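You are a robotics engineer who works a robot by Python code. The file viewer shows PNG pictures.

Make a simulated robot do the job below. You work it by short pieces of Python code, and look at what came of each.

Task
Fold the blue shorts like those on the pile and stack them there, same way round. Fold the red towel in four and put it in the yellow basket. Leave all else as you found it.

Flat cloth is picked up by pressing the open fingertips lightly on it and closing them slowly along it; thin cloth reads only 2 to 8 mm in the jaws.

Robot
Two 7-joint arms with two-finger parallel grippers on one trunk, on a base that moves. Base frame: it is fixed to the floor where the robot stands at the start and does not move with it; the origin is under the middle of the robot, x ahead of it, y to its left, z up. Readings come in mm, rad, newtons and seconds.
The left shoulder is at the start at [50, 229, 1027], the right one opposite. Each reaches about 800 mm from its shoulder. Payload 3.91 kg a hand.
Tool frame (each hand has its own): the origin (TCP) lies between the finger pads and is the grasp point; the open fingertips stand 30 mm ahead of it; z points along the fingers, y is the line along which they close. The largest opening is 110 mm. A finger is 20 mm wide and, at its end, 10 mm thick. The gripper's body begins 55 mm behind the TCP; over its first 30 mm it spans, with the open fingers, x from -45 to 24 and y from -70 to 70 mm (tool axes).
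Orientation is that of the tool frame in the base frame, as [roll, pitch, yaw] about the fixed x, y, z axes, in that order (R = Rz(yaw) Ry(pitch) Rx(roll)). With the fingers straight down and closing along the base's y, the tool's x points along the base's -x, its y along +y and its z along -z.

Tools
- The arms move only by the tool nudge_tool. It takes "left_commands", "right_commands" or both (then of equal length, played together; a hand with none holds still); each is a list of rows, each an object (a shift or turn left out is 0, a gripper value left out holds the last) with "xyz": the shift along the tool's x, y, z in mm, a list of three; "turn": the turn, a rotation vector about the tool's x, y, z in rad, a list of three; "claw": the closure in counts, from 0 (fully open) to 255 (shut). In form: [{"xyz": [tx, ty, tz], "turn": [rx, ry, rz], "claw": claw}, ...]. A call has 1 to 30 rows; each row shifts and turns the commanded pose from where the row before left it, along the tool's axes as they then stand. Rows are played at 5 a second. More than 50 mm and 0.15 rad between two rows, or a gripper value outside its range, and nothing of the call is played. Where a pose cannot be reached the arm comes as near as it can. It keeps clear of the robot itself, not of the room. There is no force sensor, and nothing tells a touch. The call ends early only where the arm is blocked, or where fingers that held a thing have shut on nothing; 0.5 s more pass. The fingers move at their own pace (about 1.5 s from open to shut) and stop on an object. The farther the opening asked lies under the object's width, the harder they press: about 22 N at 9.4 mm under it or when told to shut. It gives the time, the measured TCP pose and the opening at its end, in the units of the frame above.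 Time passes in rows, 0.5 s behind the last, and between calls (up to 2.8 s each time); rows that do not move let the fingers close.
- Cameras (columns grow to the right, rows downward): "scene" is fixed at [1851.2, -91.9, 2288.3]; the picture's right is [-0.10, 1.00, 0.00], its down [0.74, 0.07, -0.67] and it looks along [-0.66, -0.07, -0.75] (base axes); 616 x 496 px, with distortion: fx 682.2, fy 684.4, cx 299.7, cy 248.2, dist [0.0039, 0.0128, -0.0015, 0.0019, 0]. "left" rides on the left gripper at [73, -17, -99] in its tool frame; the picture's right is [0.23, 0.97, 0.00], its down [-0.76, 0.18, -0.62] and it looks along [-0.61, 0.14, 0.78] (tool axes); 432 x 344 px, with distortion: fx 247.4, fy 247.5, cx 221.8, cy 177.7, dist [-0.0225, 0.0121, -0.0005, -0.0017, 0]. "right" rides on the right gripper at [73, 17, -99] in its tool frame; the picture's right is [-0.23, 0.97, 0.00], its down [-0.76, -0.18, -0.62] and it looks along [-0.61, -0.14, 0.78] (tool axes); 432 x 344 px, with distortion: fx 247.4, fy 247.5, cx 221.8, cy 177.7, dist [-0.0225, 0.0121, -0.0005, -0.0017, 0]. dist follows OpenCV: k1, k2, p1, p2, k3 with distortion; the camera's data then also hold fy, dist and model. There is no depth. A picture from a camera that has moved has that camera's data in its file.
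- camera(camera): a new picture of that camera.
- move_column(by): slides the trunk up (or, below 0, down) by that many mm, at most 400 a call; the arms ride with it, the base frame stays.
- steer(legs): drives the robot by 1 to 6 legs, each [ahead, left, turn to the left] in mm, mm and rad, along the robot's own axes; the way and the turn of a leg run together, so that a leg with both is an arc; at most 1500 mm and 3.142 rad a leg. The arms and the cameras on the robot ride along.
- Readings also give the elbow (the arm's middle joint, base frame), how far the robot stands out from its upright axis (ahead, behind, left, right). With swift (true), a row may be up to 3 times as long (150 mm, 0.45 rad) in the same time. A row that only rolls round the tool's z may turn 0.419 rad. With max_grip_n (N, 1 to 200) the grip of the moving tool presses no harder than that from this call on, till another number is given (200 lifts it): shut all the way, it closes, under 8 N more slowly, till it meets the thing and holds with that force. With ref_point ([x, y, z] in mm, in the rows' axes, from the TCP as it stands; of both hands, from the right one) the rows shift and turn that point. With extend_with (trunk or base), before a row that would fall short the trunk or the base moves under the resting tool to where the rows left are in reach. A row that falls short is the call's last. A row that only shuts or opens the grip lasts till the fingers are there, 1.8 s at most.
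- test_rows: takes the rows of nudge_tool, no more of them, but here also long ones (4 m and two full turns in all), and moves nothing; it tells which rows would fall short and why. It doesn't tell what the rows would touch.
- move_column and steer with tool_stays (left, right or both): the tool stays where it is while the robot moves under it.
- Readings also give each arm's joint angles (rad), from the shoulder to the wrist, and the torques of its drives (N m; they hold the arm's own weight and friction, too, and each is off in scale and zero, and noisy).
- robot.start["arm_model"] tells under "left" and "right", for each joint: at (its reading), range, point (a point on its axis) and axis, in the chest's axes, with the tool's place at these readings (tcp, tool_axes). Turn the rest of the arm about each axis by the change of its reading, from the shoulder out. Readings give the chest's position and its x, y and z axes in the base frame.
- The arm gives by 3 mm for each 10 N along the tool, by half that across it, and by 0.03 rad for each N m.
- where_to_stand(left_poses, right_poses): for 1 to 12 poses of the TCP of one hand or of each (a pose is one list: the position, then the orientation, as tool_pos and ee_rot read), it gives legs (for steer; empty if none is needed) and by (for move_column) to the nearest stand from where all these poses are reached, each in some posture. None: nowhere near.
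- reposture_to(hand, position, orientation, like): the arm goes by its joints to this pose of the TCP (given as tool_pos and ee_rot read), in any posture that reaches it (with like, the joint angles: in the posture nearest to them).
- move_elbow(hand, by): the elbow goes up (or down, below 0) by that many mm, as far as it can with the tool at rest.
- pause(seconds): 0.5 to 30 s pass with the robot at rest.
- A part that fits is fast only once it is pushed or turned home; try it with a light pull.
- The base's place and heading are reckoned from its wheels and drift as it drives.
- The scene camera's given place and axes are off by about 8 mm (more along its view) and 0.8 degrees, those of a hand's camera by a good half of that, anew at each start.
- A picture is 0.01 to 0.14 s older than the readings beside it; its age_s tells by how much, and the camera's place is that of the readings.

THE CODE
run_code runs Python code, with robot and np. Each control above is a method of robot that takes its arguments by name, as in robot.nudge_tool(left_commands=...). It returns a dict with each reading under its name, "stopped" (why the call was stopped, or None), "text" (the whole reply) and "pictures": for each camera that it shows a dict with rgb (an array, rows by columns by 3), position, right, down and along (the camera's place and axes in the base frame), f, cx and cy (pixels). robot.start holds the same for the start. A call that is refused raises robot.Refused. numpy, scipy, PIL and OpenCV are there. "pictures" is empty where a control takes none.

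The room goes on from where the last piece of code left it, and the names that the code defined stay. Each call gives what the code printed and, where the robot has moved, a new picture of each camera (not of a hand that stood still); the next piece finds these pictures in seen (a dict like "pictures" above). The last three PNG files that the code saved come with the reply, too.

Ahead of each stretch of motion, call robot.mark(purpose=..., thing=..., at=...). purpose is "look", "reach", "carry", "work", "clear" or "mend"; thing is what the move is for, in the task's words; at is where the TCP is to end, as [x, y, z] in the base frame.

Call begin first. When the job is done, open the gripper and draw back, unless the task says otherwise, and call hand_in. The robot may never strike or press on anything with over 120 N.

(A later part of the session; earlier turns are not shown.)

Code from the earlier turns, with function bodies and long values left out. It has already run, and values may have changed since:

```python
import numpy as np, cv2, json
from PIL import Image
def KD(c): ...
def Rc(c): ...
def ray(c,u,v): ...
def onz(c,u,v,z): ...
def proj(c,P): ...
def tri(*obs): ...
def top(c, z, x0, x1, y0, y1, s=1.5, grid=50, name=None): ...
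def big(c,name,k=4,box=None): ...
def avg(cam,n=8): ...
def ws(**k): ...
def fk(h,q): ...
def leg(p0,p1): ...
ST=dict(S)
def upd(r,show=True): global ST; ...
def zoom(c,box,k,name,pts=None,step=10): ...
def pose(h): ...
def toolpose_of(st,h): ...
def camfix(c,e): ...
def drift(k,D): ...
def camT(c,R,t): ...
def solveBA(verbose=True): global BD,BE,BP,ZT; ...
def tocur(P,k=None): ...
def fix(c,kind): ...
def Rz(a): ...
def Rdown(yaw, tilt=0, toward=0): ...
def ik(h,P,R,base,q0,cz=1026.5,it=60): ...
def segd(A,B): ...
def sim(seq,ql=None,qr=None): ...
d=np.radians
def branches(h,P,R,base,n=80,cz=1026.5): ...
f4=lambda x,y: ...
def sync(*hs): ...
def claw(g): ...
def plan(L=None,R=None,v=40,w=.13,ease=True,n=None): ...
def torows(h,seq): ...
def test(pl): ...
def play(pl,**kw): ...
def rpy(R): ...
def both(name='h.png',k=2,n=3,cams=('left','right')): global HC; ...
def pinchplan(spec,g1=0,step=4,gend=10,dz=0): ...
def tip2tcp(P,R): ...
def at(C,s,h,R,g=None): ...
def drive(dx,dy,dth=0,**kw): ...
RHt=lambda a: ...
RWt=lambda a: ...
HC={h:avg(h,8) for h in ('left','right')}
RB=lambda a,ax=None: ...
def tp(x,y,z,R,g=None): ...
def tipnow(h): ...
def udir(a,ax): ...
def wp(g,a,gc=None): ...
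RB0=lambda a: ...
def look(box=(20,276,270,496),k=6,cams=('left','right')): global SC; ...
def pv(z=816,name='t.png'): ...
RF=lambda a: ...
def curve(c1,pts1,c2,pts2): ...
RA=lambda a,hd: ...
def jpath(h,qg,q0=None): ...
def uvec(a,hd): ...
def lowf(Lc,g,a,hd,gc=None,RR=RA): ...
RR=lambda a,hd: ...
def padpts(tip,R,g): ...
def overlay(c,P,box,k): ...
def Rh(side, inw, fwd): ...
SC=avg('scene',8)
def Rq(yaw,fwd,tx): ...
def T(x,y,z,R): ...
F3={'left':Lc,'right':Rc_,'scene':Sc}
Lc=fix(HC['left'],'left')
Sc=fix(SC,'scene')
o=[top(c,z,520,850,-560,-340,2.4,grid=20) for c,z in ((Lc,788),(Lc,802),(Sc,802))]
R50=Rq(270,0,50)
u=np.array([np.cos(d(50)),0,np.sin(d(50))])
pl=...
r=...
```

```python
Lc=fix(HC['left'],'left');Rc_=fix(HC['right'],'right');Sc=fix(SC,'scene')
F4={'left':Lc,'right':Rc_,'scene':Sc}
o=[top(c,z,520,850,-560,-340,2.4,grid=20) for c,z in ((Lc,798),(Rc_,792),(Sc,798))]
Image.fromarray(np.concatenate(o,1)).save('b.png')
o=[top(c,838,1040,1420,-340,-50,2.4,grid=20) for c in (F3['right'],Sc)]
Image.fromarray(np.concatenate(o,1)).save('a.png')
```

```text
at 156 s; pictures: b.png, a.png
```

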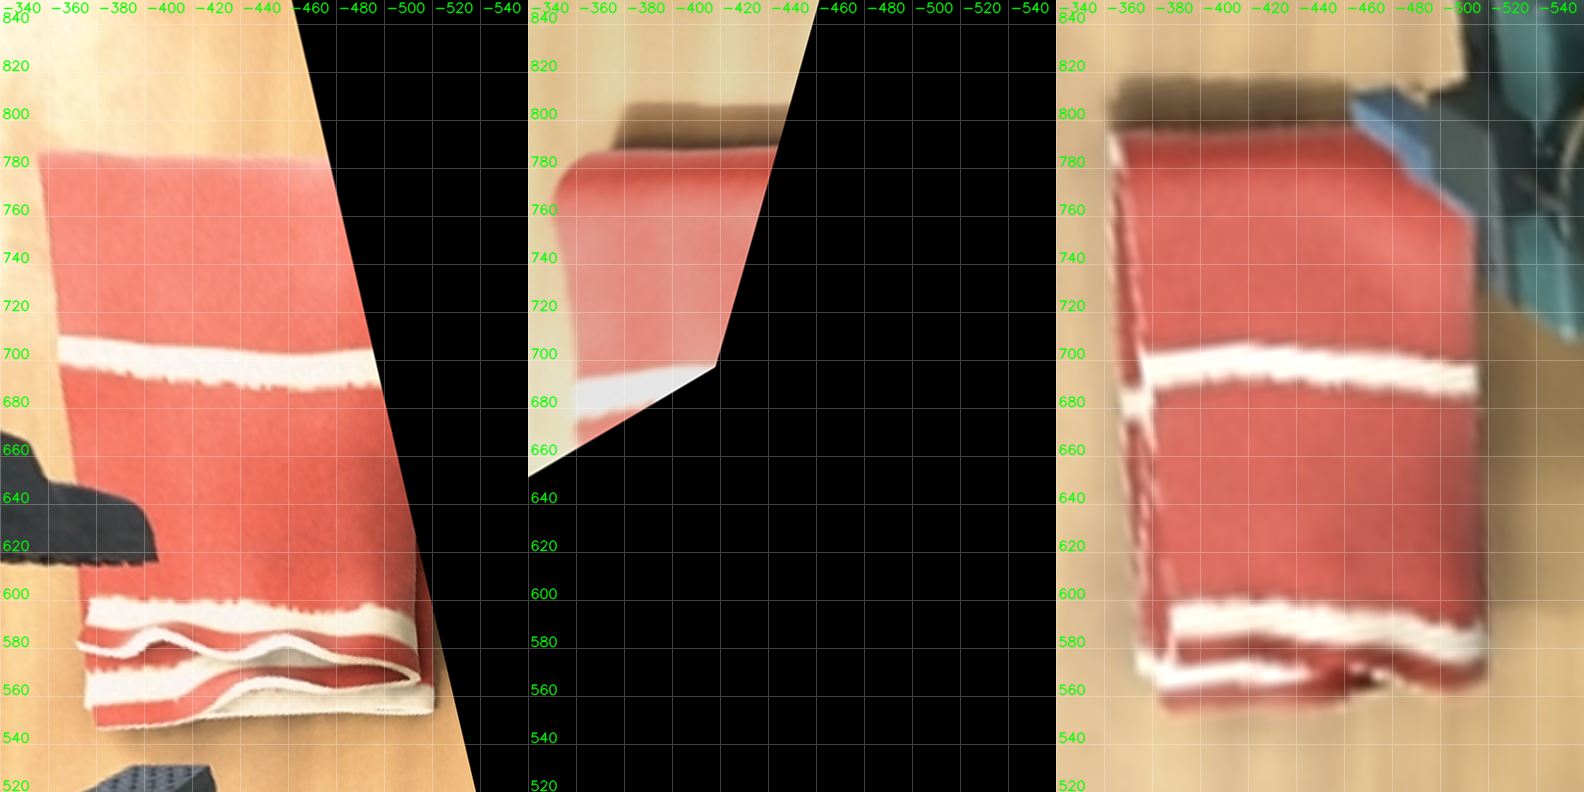

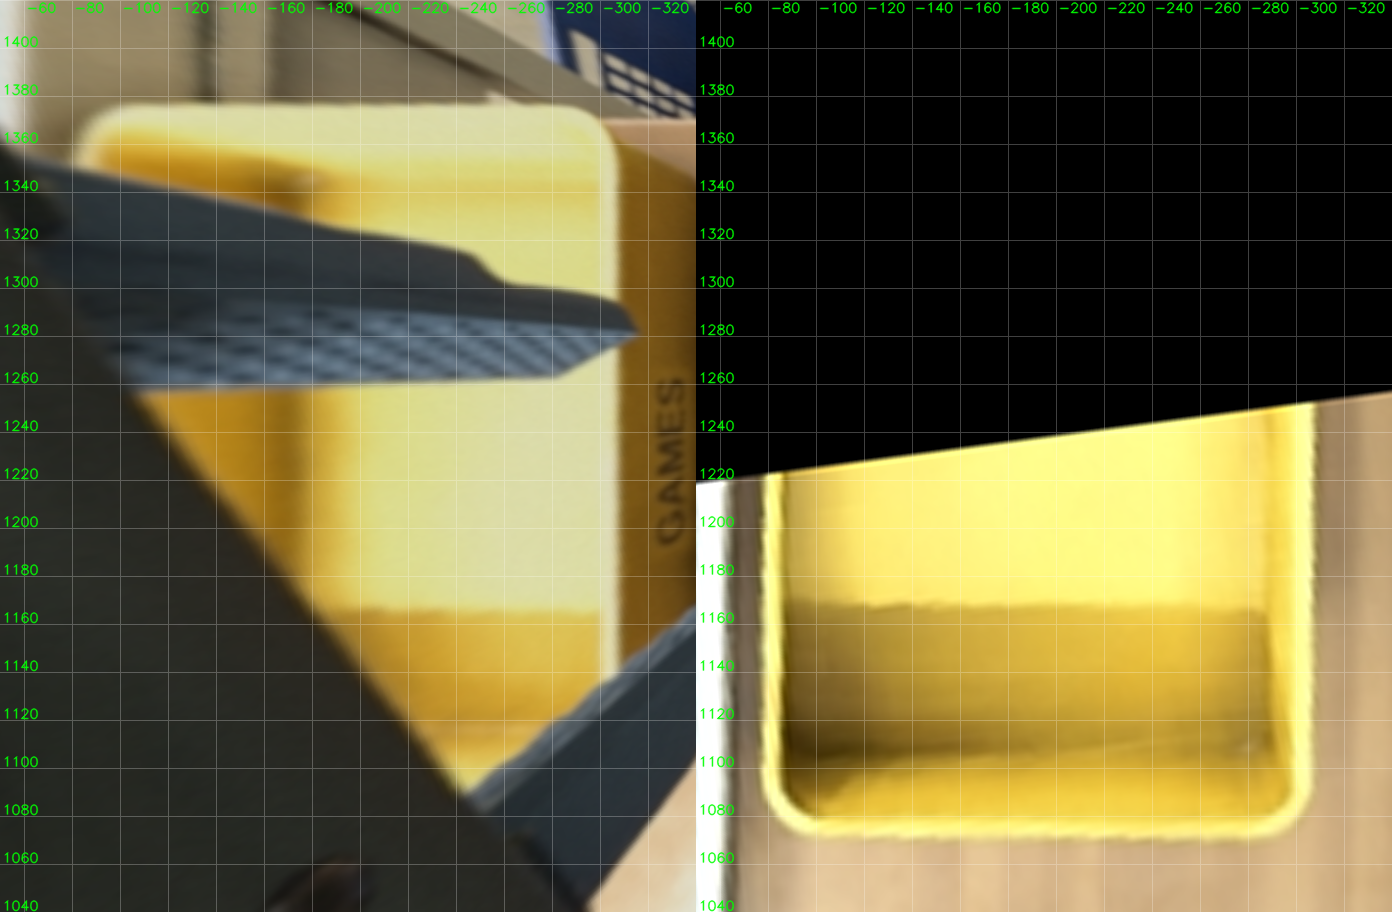

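```python
LN=25
def scoop(Q,g,a,gc=None):
    R=Rq(-90,LN,-a);c=np.array([np.cos(d(a)),0,-np.sin(d(a))])
    return (tip2tcp(np.array(Q,float)+c*g/2-10*R[:,0],R),R,g if gc is None else gc)
ag=lambda g:min(28,np.degrees(np.arcsin(12/(g+8))))
Q=np.array([737,-447,793.])
robot.mark(purpose='reach',thing='red towel',at=list(scoop(Q,58,ag(58))[0].round(0)))
pl=plan(R=[scoop(Q+[45,0,68],59,10),scoop(Q+[1,0,40],58,ag(58))],v=35)
r=test(pl)
if 'every row' in r['text']: r=play(pl)
look(box=(150,220,280,370),k=7)
Rc_=fix(HC['right'],'right')
o=[top(c,z,660,850,-560,-340,3,grid=20) for c,z in ((Rc_,792),(Rc_,804))]
Image.fromarray(np.concatenate(o,1)).save('b.png')
```

```text
6 rows; test: every row is in reach
["right joints allow a turn about the tool's z of: [1.222, -4.712]"]
right [ 772.2 -450.9  858.7] err [-0.  -0.3  0.1] [ 0.    -0.003 -0.001] gap 58.1 q [1.747, -0.195, -1.763, 1.471, 1.297, -1.253, 1.799] tq [11.97, 1.86, 6.6, -0.89, -0.55, 0.17, 0.07]
t 157.6 chest [949.6, -879.3, 1036.8]
at 158 s; pictures: scene, right, h.png, z.png, b.png
```

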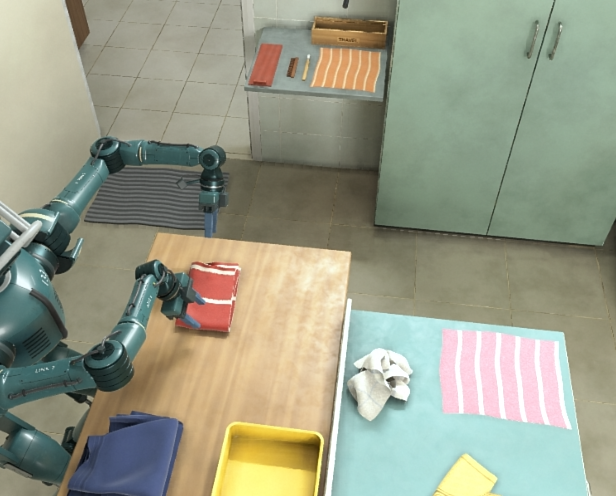

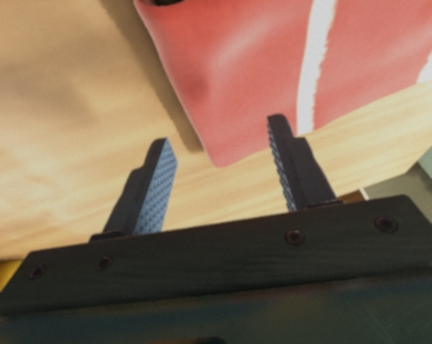

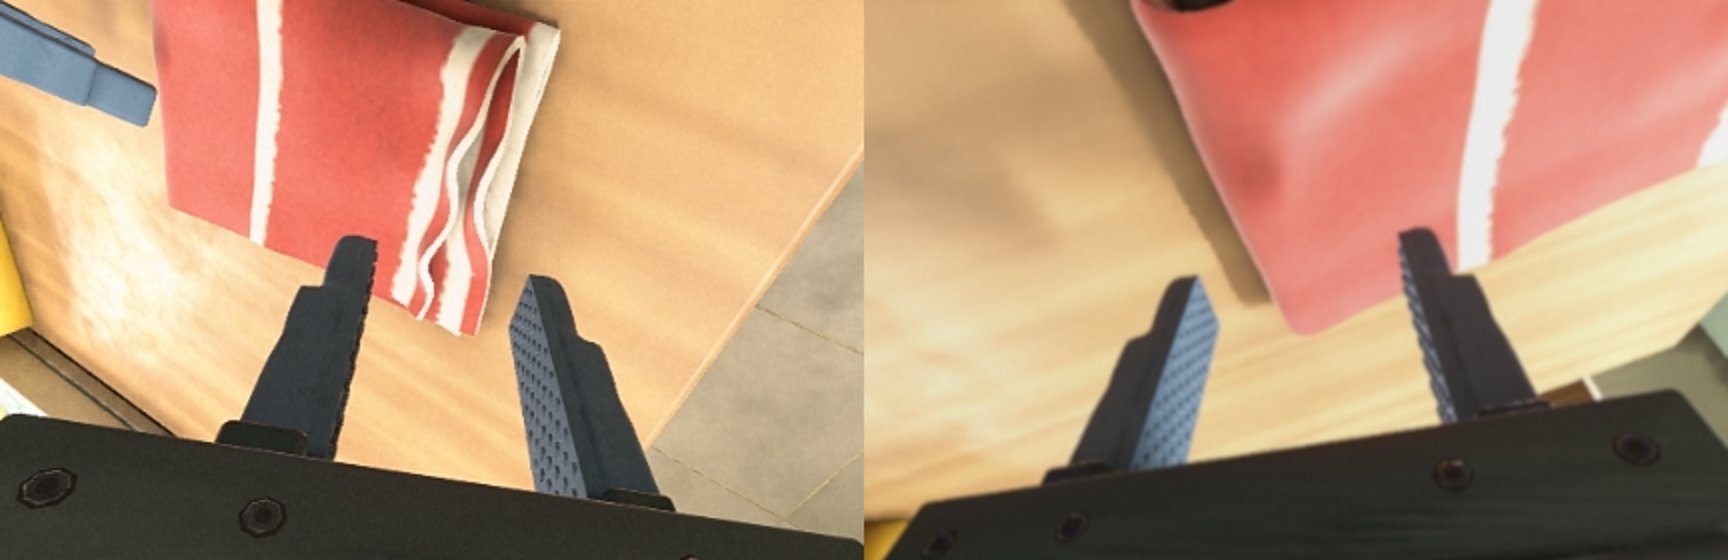

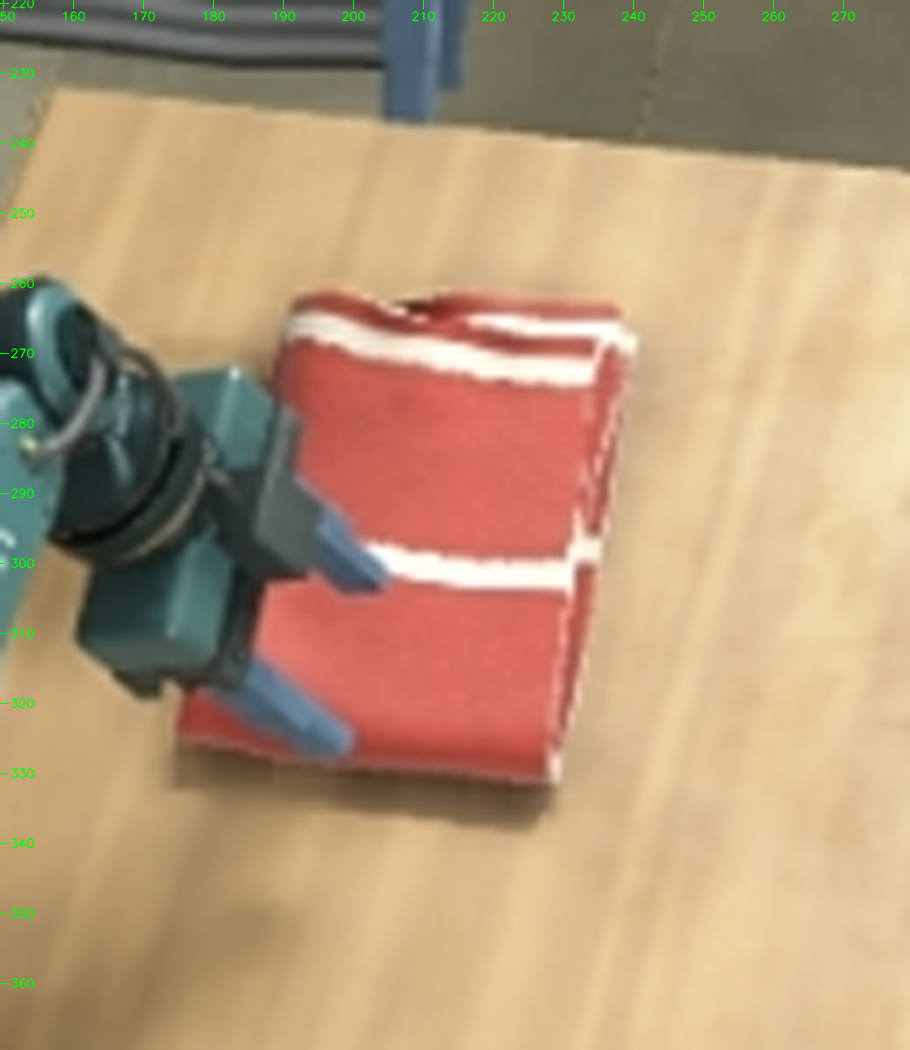

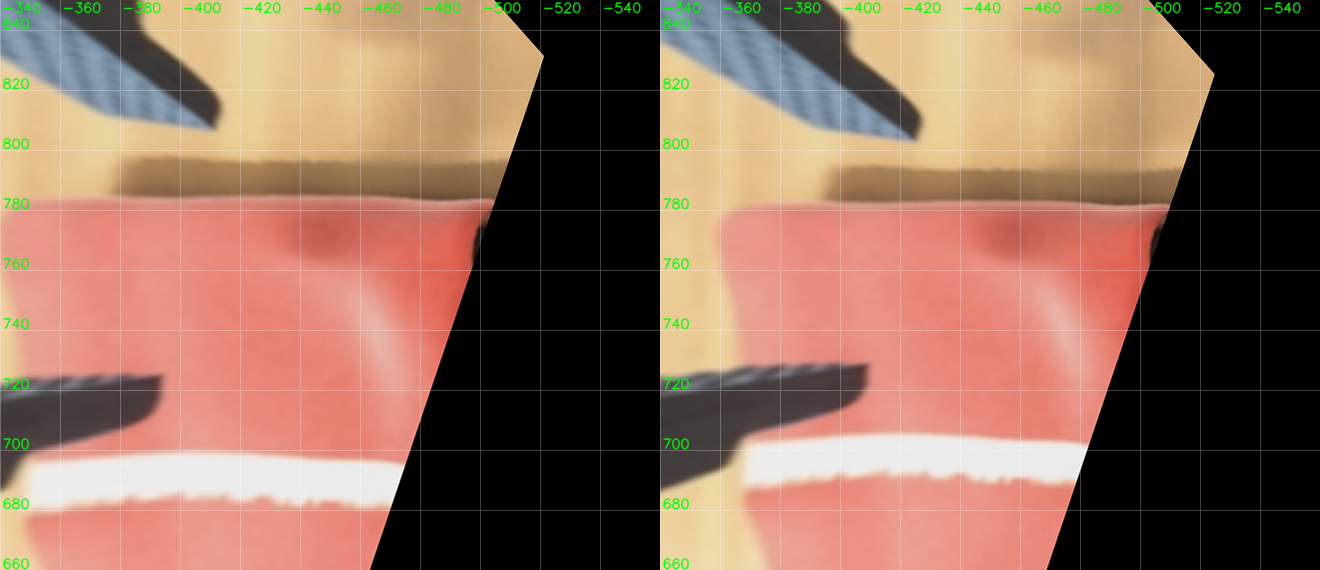

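```python
Q=np.array([735,-447,791.5])
pl=plan(R=[scoop(Q+[0,0,15],58,ag(58)),scoop(Q,58,ag(58))],v=14)
r=play(pl)
both()
```

```text
["right joints allow a turn about the tool's z of: [1.745, -4.887]"]
right [ 769.4 -451.1  818.6] err [ 0.2 -0.5  1.5] [ 0.002  0.004 -0.001] gap 58.1 q [1.684, -0.218, -1.836, 1.452, 1.234, -1.189, 1.84] tq [10.57, 0.73, 5.06, -0.67, -0.31, 0.17, 0.05]
t 158.8 chest [949.7, -879.4, 1036.7]
at 159 s; pictures: scene, right, h.png
```

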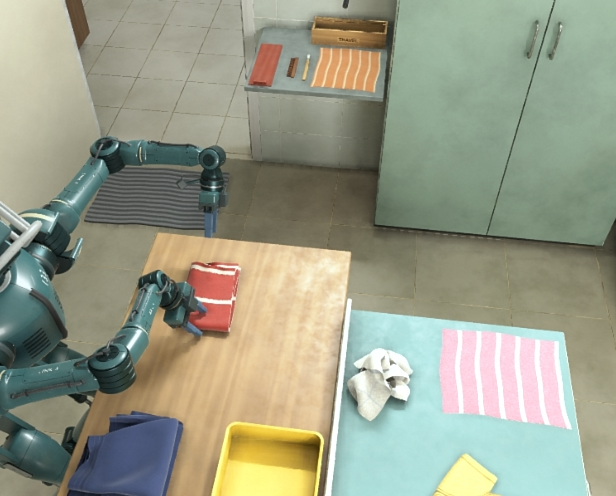

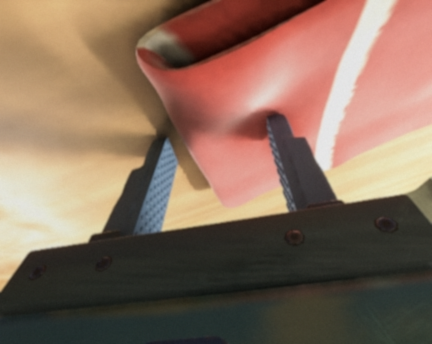

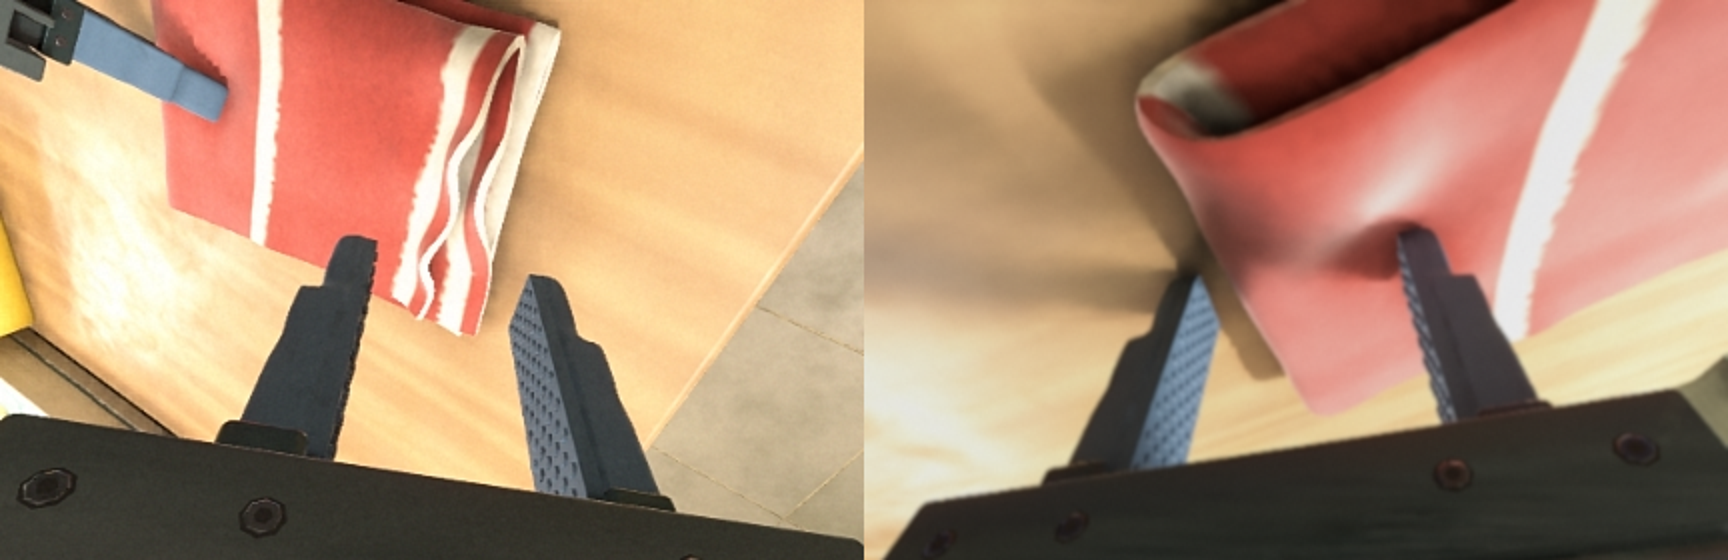

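```python
Q=np.array([735,-447,790.5])
seq=[scoop(Q,g,ag(g)) for g in range(54,17,-4)]
seq+=[scoop(Q+[0,0,1],15,ag(15),14),scoop(Q+[0,0,1.5],14,ag(14),0),scoop(Q+[0,0,1.5],14,ag(14),0)]
pl={'right':seq}
r=test(pl)
if 'every row' in r['text']: r=play(pl)
look(box=(150,240,280,370),k=7)
```

```text
13 rows; test: every row is in reach
["right joints allow a turn about the tool's z of: [1.745, -2.967]"]
right [ 755.4 -451.4  818.2] err [-0.5 -0.8  1.7] [-0.     0.005  0.003] gap 14.8 q [1.587, -0.094, -1.813, 1.578, 0.988, -0.967, 2.037] tq [10.94, 0.16, 5.1, 0.2, -0.1, 0.14, 0.04]
t 161.9 chest [949.7, -879.4, 1042.2]
at 162 s; pictures: scene, right, h.png, z.png
```

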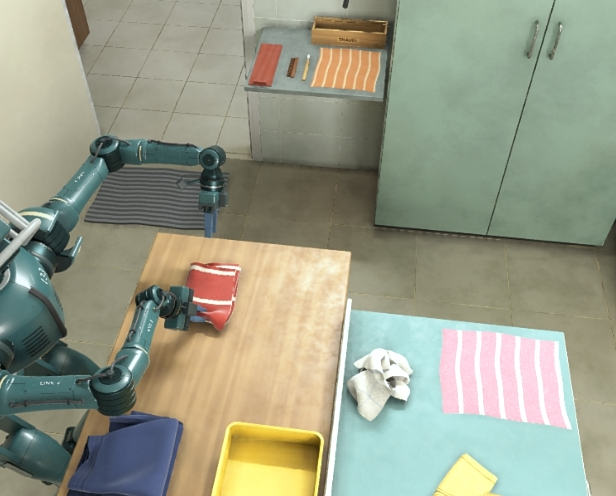

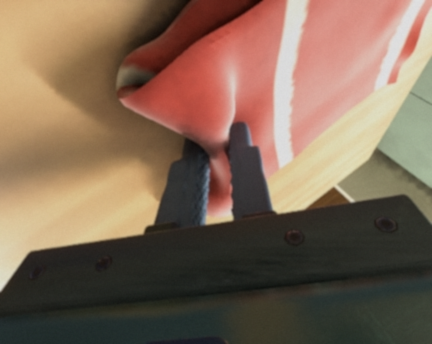

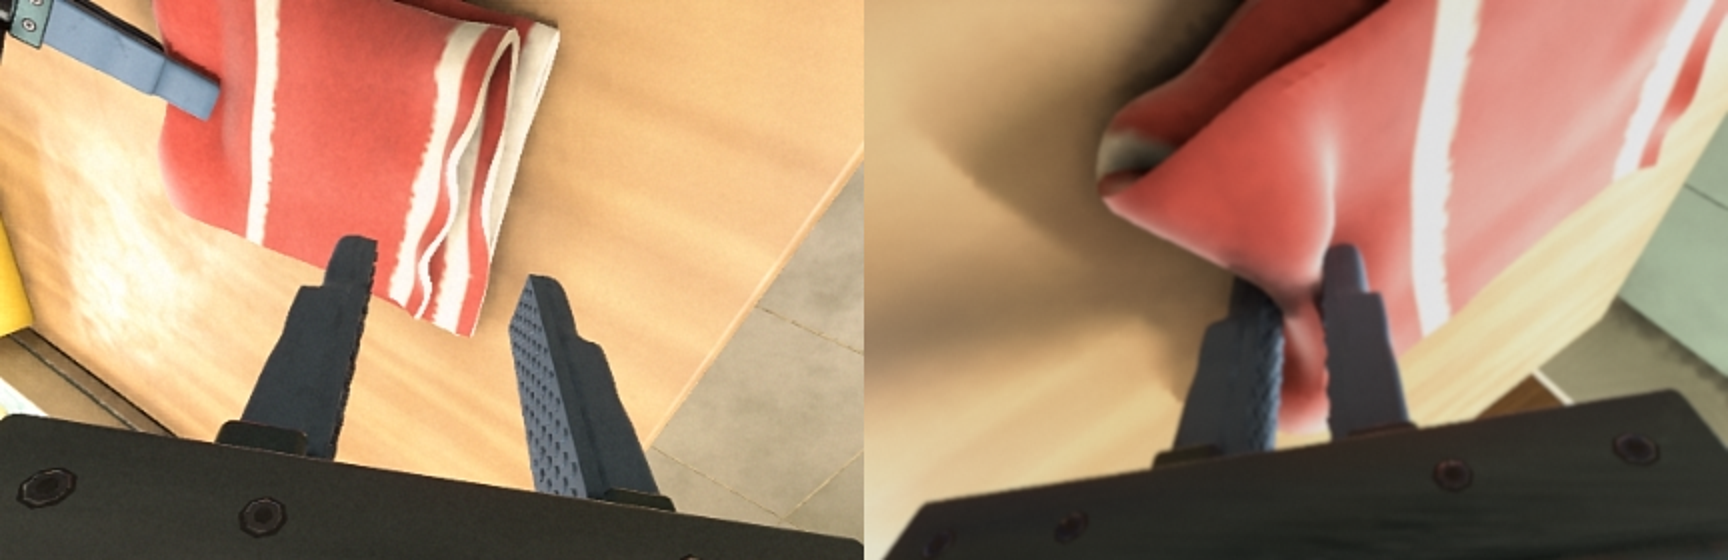

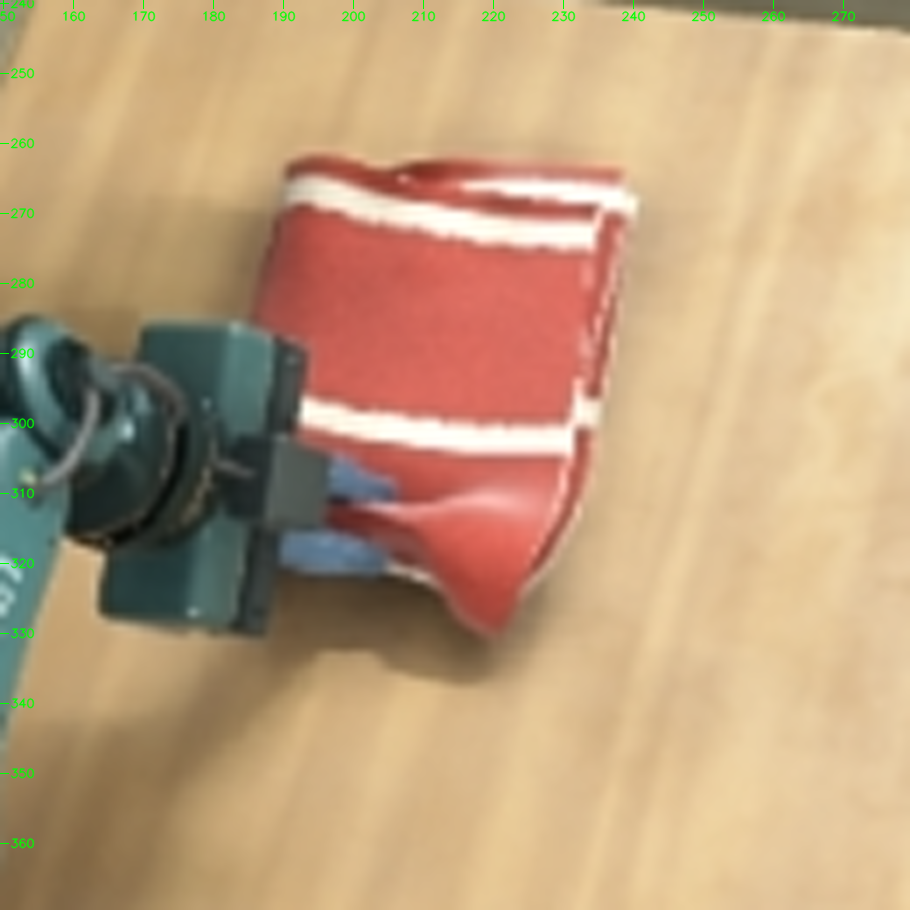

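```python
print(tipnow('right'))
RC=lambda a,l=LN:Rq(-90,l,-a)
W=[tp(752,-438,860,RC(27)),tp(775,-434,970,RC(22)),tp(860,-385,1040,RC(18)),tp(1020,-235,1058,RC(16)),tp(1112,-187,1050,RC(15))]
pl=plan(R=W,v=32);r=test(pl)
W2=[tp(1125,-187,990,RC(15)),tp(1175,-187,935,RC(18)),tp(1250,-187,865,RC(20)),tp(1297,-187,812,RC(22))]
b1=ST['robot x, y, heading']
for cz in (1042,1090):
    q=ST['right_joint angles'];print(cz)
    for w in W+W2:
        q,e,a,A=ik('right',w[0],w[1],b1,q,cz,150);print(w[0].round(),q.round(2),round(e),round(np.linalg.norm(A[2]-A[0])))
```

```text
[ 742.5 -438.8  794.3]
21 rows; test: every row is in reach
1042
[ 764. -451.  884.] [ 1.71 -0.05 -1.72  1.63  1.15 -1.05  1.96] 0 448
[ 785. -447.  995.] [ 1.91 -0.02 -1.56  1.57  1.44 -1.24  1.76] 0 460
[ 868. -398. 1066.] [ 1.99  0.17 -1.49  1.5   1.6  -1.37  1.46] 0 473
[1027. -248. 1084.] [ 1.92  0.31 -1.48  1.01  1.65 -1.41  0.8 ] 0 553
[1119. -200. 1076.] [ 1.89  0.32 -1.48  0.7   1.67 -1.42  0.47] 0 586
[1132. -200. 1016.] [ 1.79  0.44 -1.5   0.88  1.64 -1.32  0.52] 0 568
[1183. -200.  961.] [ 1.68  0.58 -1.48  0.95  1.67 -1.22  0.44] 0 560
[1259. -200.  891.] [ 1.54  0.68 -1.45  0.88  1.74 -1.14  0.22] 0 569
[1307. -200.  837.] [ 1.43  0.68 -1.4   0.7   1.82 -1.1  -0.  ] 0 586
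1090
[ 764. -451.  884.] [ 1.63 -0.07 -1.79  1.61  1.04 -1.    2.01] 0 451
[ 785. -447.  995.] [ 1.84 -0.02 -1.63  1.62  1.35 -1.18  1.82] 0 450
[ 868. -398. 1066.] [ 1.94  0.19 -1.56  1.59  1.53 -1.29  1.53] 0 457
[1027. -248. 1084.] [ 1.86  0.37 -1.54  1.13  1.64 -1.31  0.85] 0 537
[1119. -200. 1076.] [ 1.82  0.4  -1.53  0.85  1.67 -1.33  0.53] 0 572
[1132. -200. 1016.] [ 1.73  0.48 -1.55  0.97  1.64 -1.22  0.55] 0 559
[1183. -200.  961.] [ 1.62  0.6  -1.53  0.99  1.67 -1.12  0.45] 0 555
[1259. -200.  891.] [ 1.47  0.68 -1.49  0.87  1.76 -1.04  0.19] 0 570
[1307. -200.  837.] [ 1.36  0.65 -1.42  0.63  1.87 -1.02 -0.08] 0 592
at 162 s; pictures: scene
```

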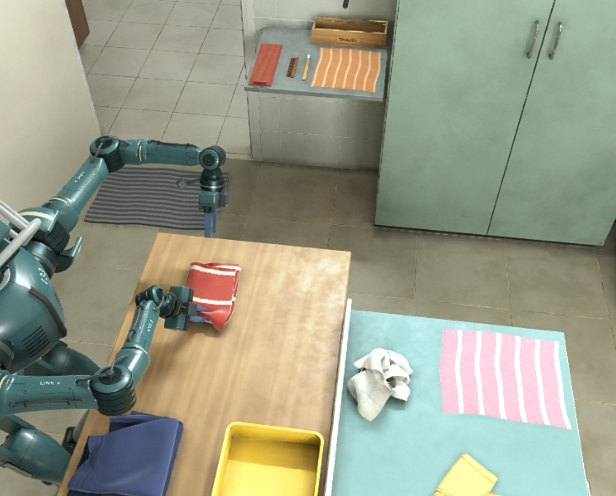

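```python
robot.mark(purpose='carry',thing='red towel',at=[1307,-200,837])
pl=plan(R=W[:3],v=28);r=play(pl)
look(box=(130,230,290,400),k=6)
```

```text
["right joints allow a turn about the tool's z of: [1.571, -4.363]"]
right [ 868.7 -398.9 1066.5] err [ 0.3 -1.2  0.6] [ 0.    -0.001 -0.003] gap 14.1 q [1.988, 0.157, -1.456, 1.492, 1.588, -1.403, 1.47] tq [14.19, 1.61, 6.28, -2.5, -0.53, 0.2, -0.01]
t 164.7 chest [949.4, -878.9, 1035.5]
at 165 s; pictures: scene, right, h.png, z.png
```

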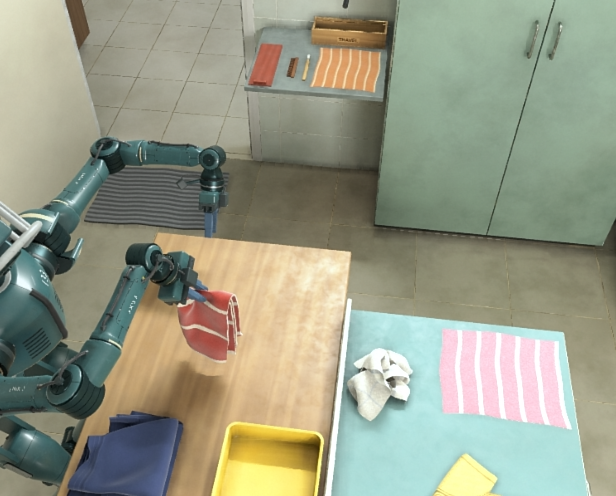

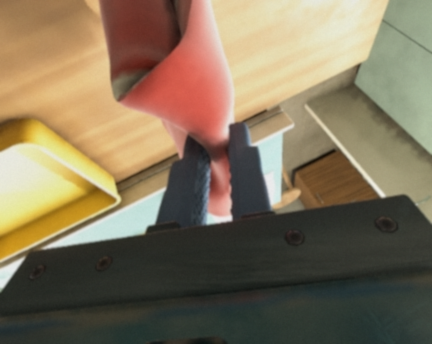

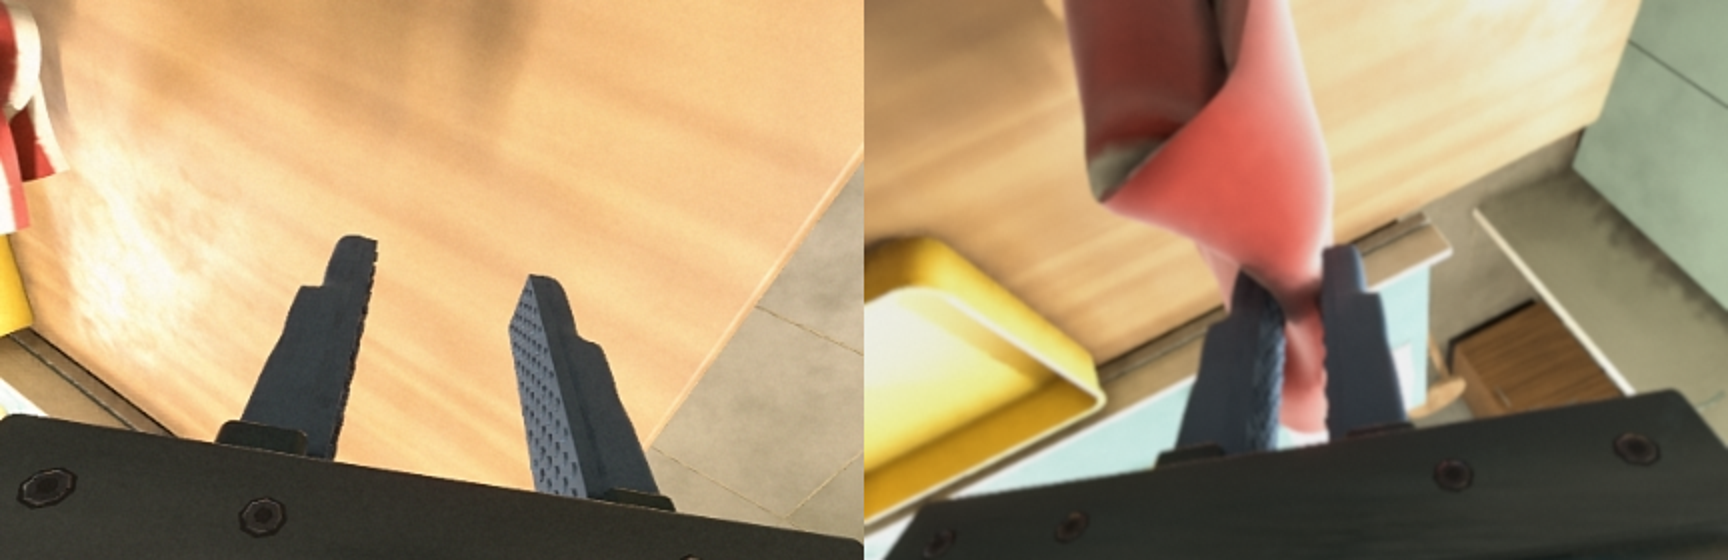

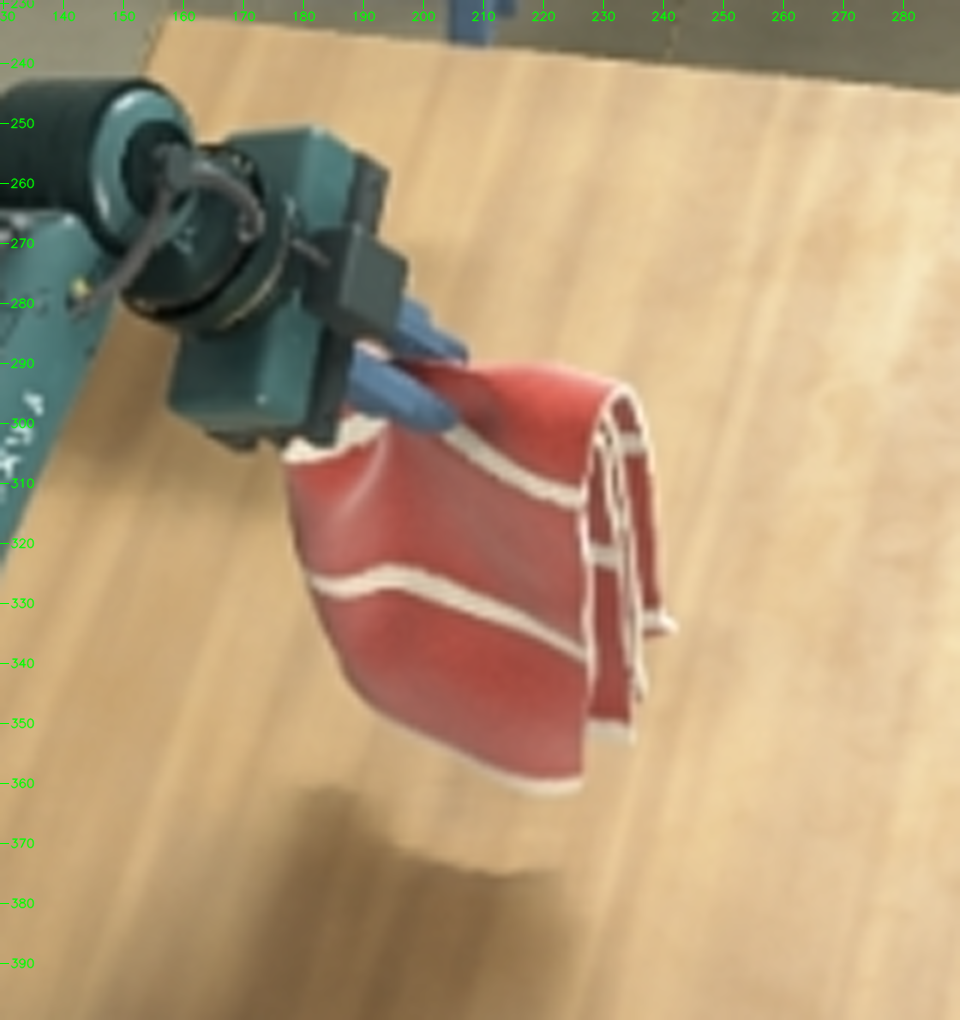

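```python
Lc=fix(HC['left'],'left');Rc_=fix(HC['right'],'right');Sc=fix(SC,'scene')
print(tipnow('right'))
for n,(u,v) in dict(L1far=(226,361),L1mid=(207,356),L1near=(189,345),L2far=(235,353),L3far=(237,346),L4far=(242,334),top=(233,293),stripe1far=(226,312),stripe2far=(227,339),nearTop=(177,306),nearS=(181,326)).items():
    print(n,[onz(Sc,u,v,z).round() for z in ((830,850) if n[0]=='L' else (940,1000,1050))])
zoom(HC['left'],(0,0,80,130),8,'a.png')
zoom(HC['right'],(60,0,280,220),5,'b.png')
```

```text
[ 860.4 -386.2 1040.6]
L1far [array([ 907., -345.,  830.]), array([ 919., -341.,  850.])]
L1mid [array([ 898., -396.,  830.]), array([ 911., -391.,  850.])]
L1near [array([ 872., -449.,  830.]), array([ 885., -443.,  850.])]
L2far [array([ 880., -327.,  830.]), array([ 893., -323.,  850.])]
L3far [array([ 859., -326.,  830.]), array([ 872., -322.,  850.])]
L4far [array([ 820., -320.,  830.]), array([ 834., -316.,  850.])]
top [array([ 775., -345.,  940.]), array([ 821., -331., 1000.]), array([ 860., -320., 1050.])]
stripe1far [array([ 836., -350.,  940.]), array([ 880., -336., 1000.]), array([ 916., -325., 1050.])]
stripe2far [array([ 915., -332.,  940.]), array([ 955., -318., 1000.]), array([ 989., -307., 1050.])]
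nearTop [array([ 834., -475.,  940.]), array([ 877., -456., 1000.]), array([ 914., -439., 1050.])]
nearS [array([ 892., -450.,  940.]), array([ 933., -432., 1000.]), array([ 968., -417., 1050.])]
at 165 s; pictures: a.png, b.png
```

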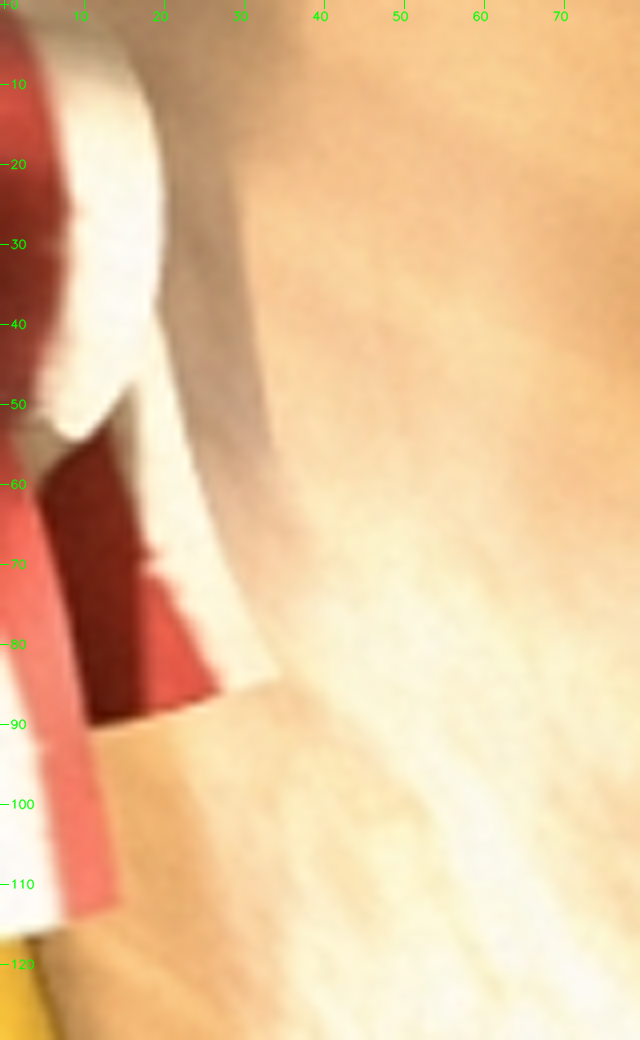

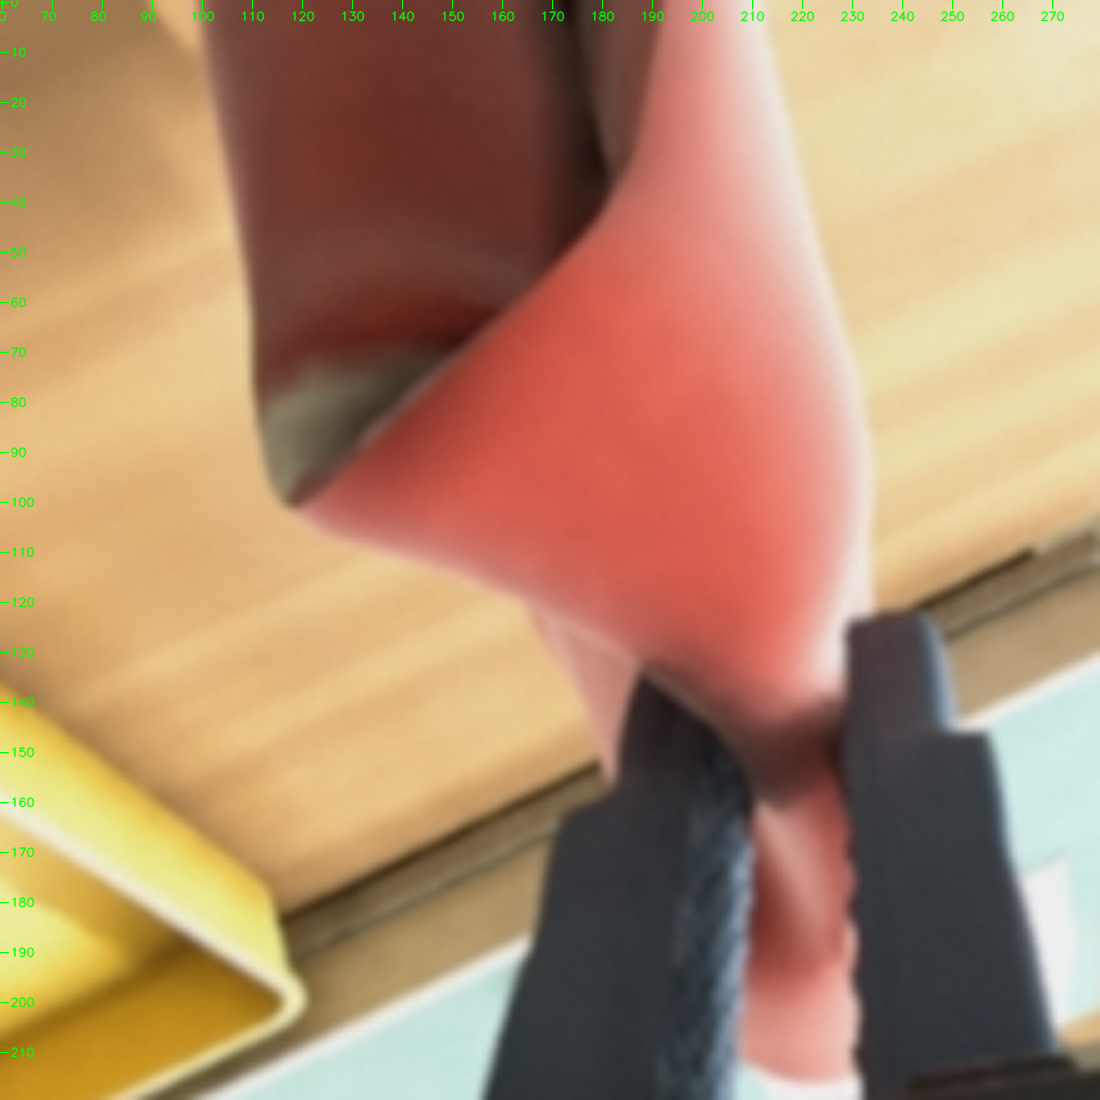

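```python
for a in ((14,112),(34,84),(9,54),(20,25)):
    for n,b in dict(L1far=(226,361),L2far=(235,353),L3far=(237,346),L4far=(242,334),L1near=(189,345)).items():
        p,e=tri((Lc,*a),(Sc,*b))
        if e[0]<12: print(a,n,p.round(),e)
print(tri((Rc_,117,100),(Sc,177,306)))
```

```text
(14, 112) L2far [ 885. -319.  843.] [6.4, 6.4]
(14, 112) L3far [ 870. -321.  849.] [1.3, 1.3]
(14, 112) L4far [ 845. -323.  859.] [9.5, 9.5]
(34, 84) L1far [ 890. -348.  805.] [2.5, 2.5]
(34, 84) L2far [ 873. -341.  812.] [11.1, 11.1]
(20, 25) L1near [ 863. -442.  821.] [10.4, 10.4]
(array([ 898.38785521, -441.73238488, 1034.68889163]), [4.9, 4.9])
at 165 s; pictures: none, as the robot has not moved
```

```python
pl=plan(R=[tp(960,-280,1068,RC(15)),tp(1050,-205,1072,RC(12)),tp(1090,-189,1060,RC(10)),tp(1096,-188,1030,RC(10))],v=26)
r=test(pl)
if 'every row' in r['text']: r=play(pl)
look(box=(190,340,350,496),k=7,cams=('right',))
```

```text
14 rows; test: every row is in reach
["right joints allow a turn about the tool's z of: [2.443, -3.491]"]
right [1101.5 -200.6 1056.4] err [ 0.8  0.1 -0.4] [-0.003 -0.002 -0.   ] gap 13.7 q [1.881, 0.29, -1.501, 0.752, 1.602, -1.435, 0.524] tq [17.47, -0.46, 4.85, -0.53, -0.12, 0.37, -0.05]
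t 171.0 chest [949.4, -878.8, 1035.2]
at 171 s; pictures: scene, right, h.png, z.png
```

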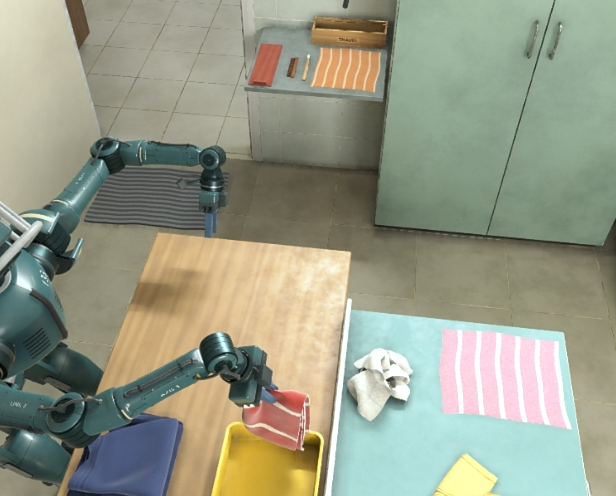

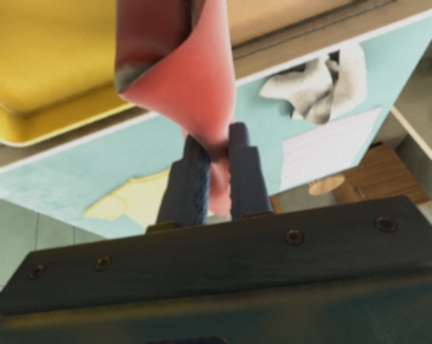

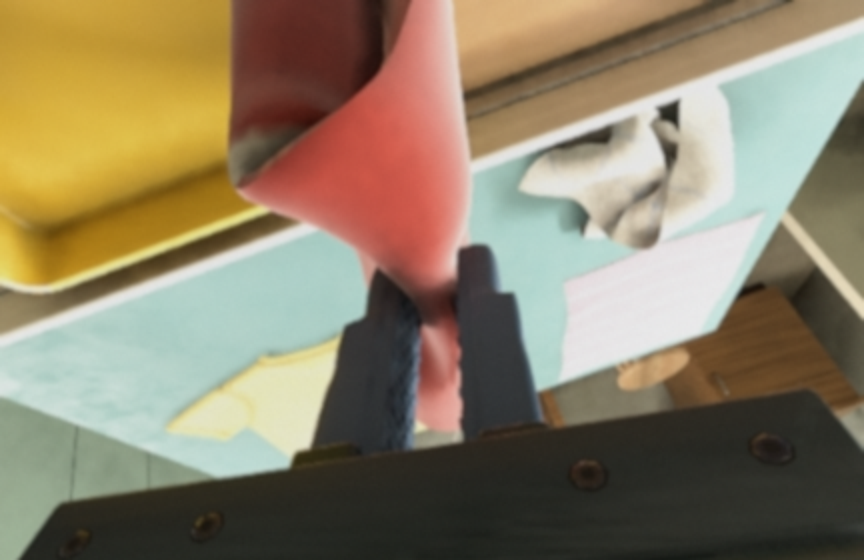

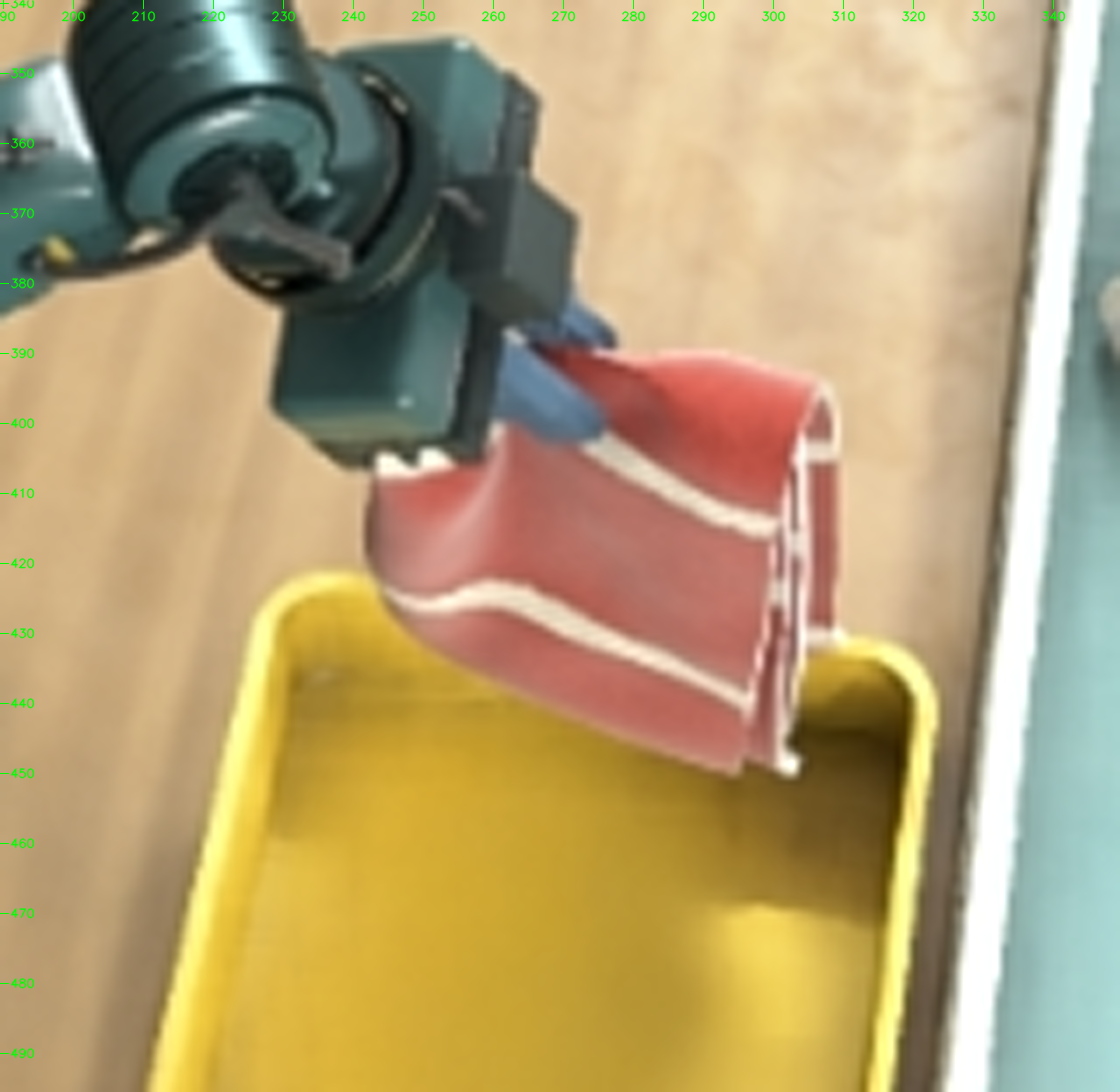

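```python
Sc=fix(SC,'scene')
for n,(u,v,z) in dict(far=(295,450,800),far2=(303,450,835),mid=(270,442,808),near=(250,433,808),L4=(310,431,850)).items(): print(n,onz(Sc,u,v,z).round())
pl=plan(R=[tp(1118,-188,1010,RC(12)),tp(1142,-188,985,RC(14)),tp(1170,-188,950,RC(16))],v=18)
r=test(pl)
if 'every row' in r['text']: r=play(pl)
look(box=(190,340,350,496),k=7)
```

```text
far [1106. -142.  800.]
far2 [1121. -122.  835.]
mid [1098. -202.  808.]
near [1082. -253.  808.]
L4 [1080. -111.  850.]
8 rows; test: every row is in reach
["right joints allow a turn about the tool's z of: [2.443, -3.491]"]
right [1177.9 -201.9  975.5] err [ 0.4 -1.2 -0.6] [0.003 0.002 0.002] gap 13.3 q [1.702, 0.562, -1.44, 0.974, 1.609, -1.286, 0.478] tq [17.69, -0.36, 5.83, 0.31, 0.17, 0.46, 0.05]
t 174.0 chest [949.4, -878.9, 1035.2]
at 174 s; pictures: scene, right, h.png, z.png
```

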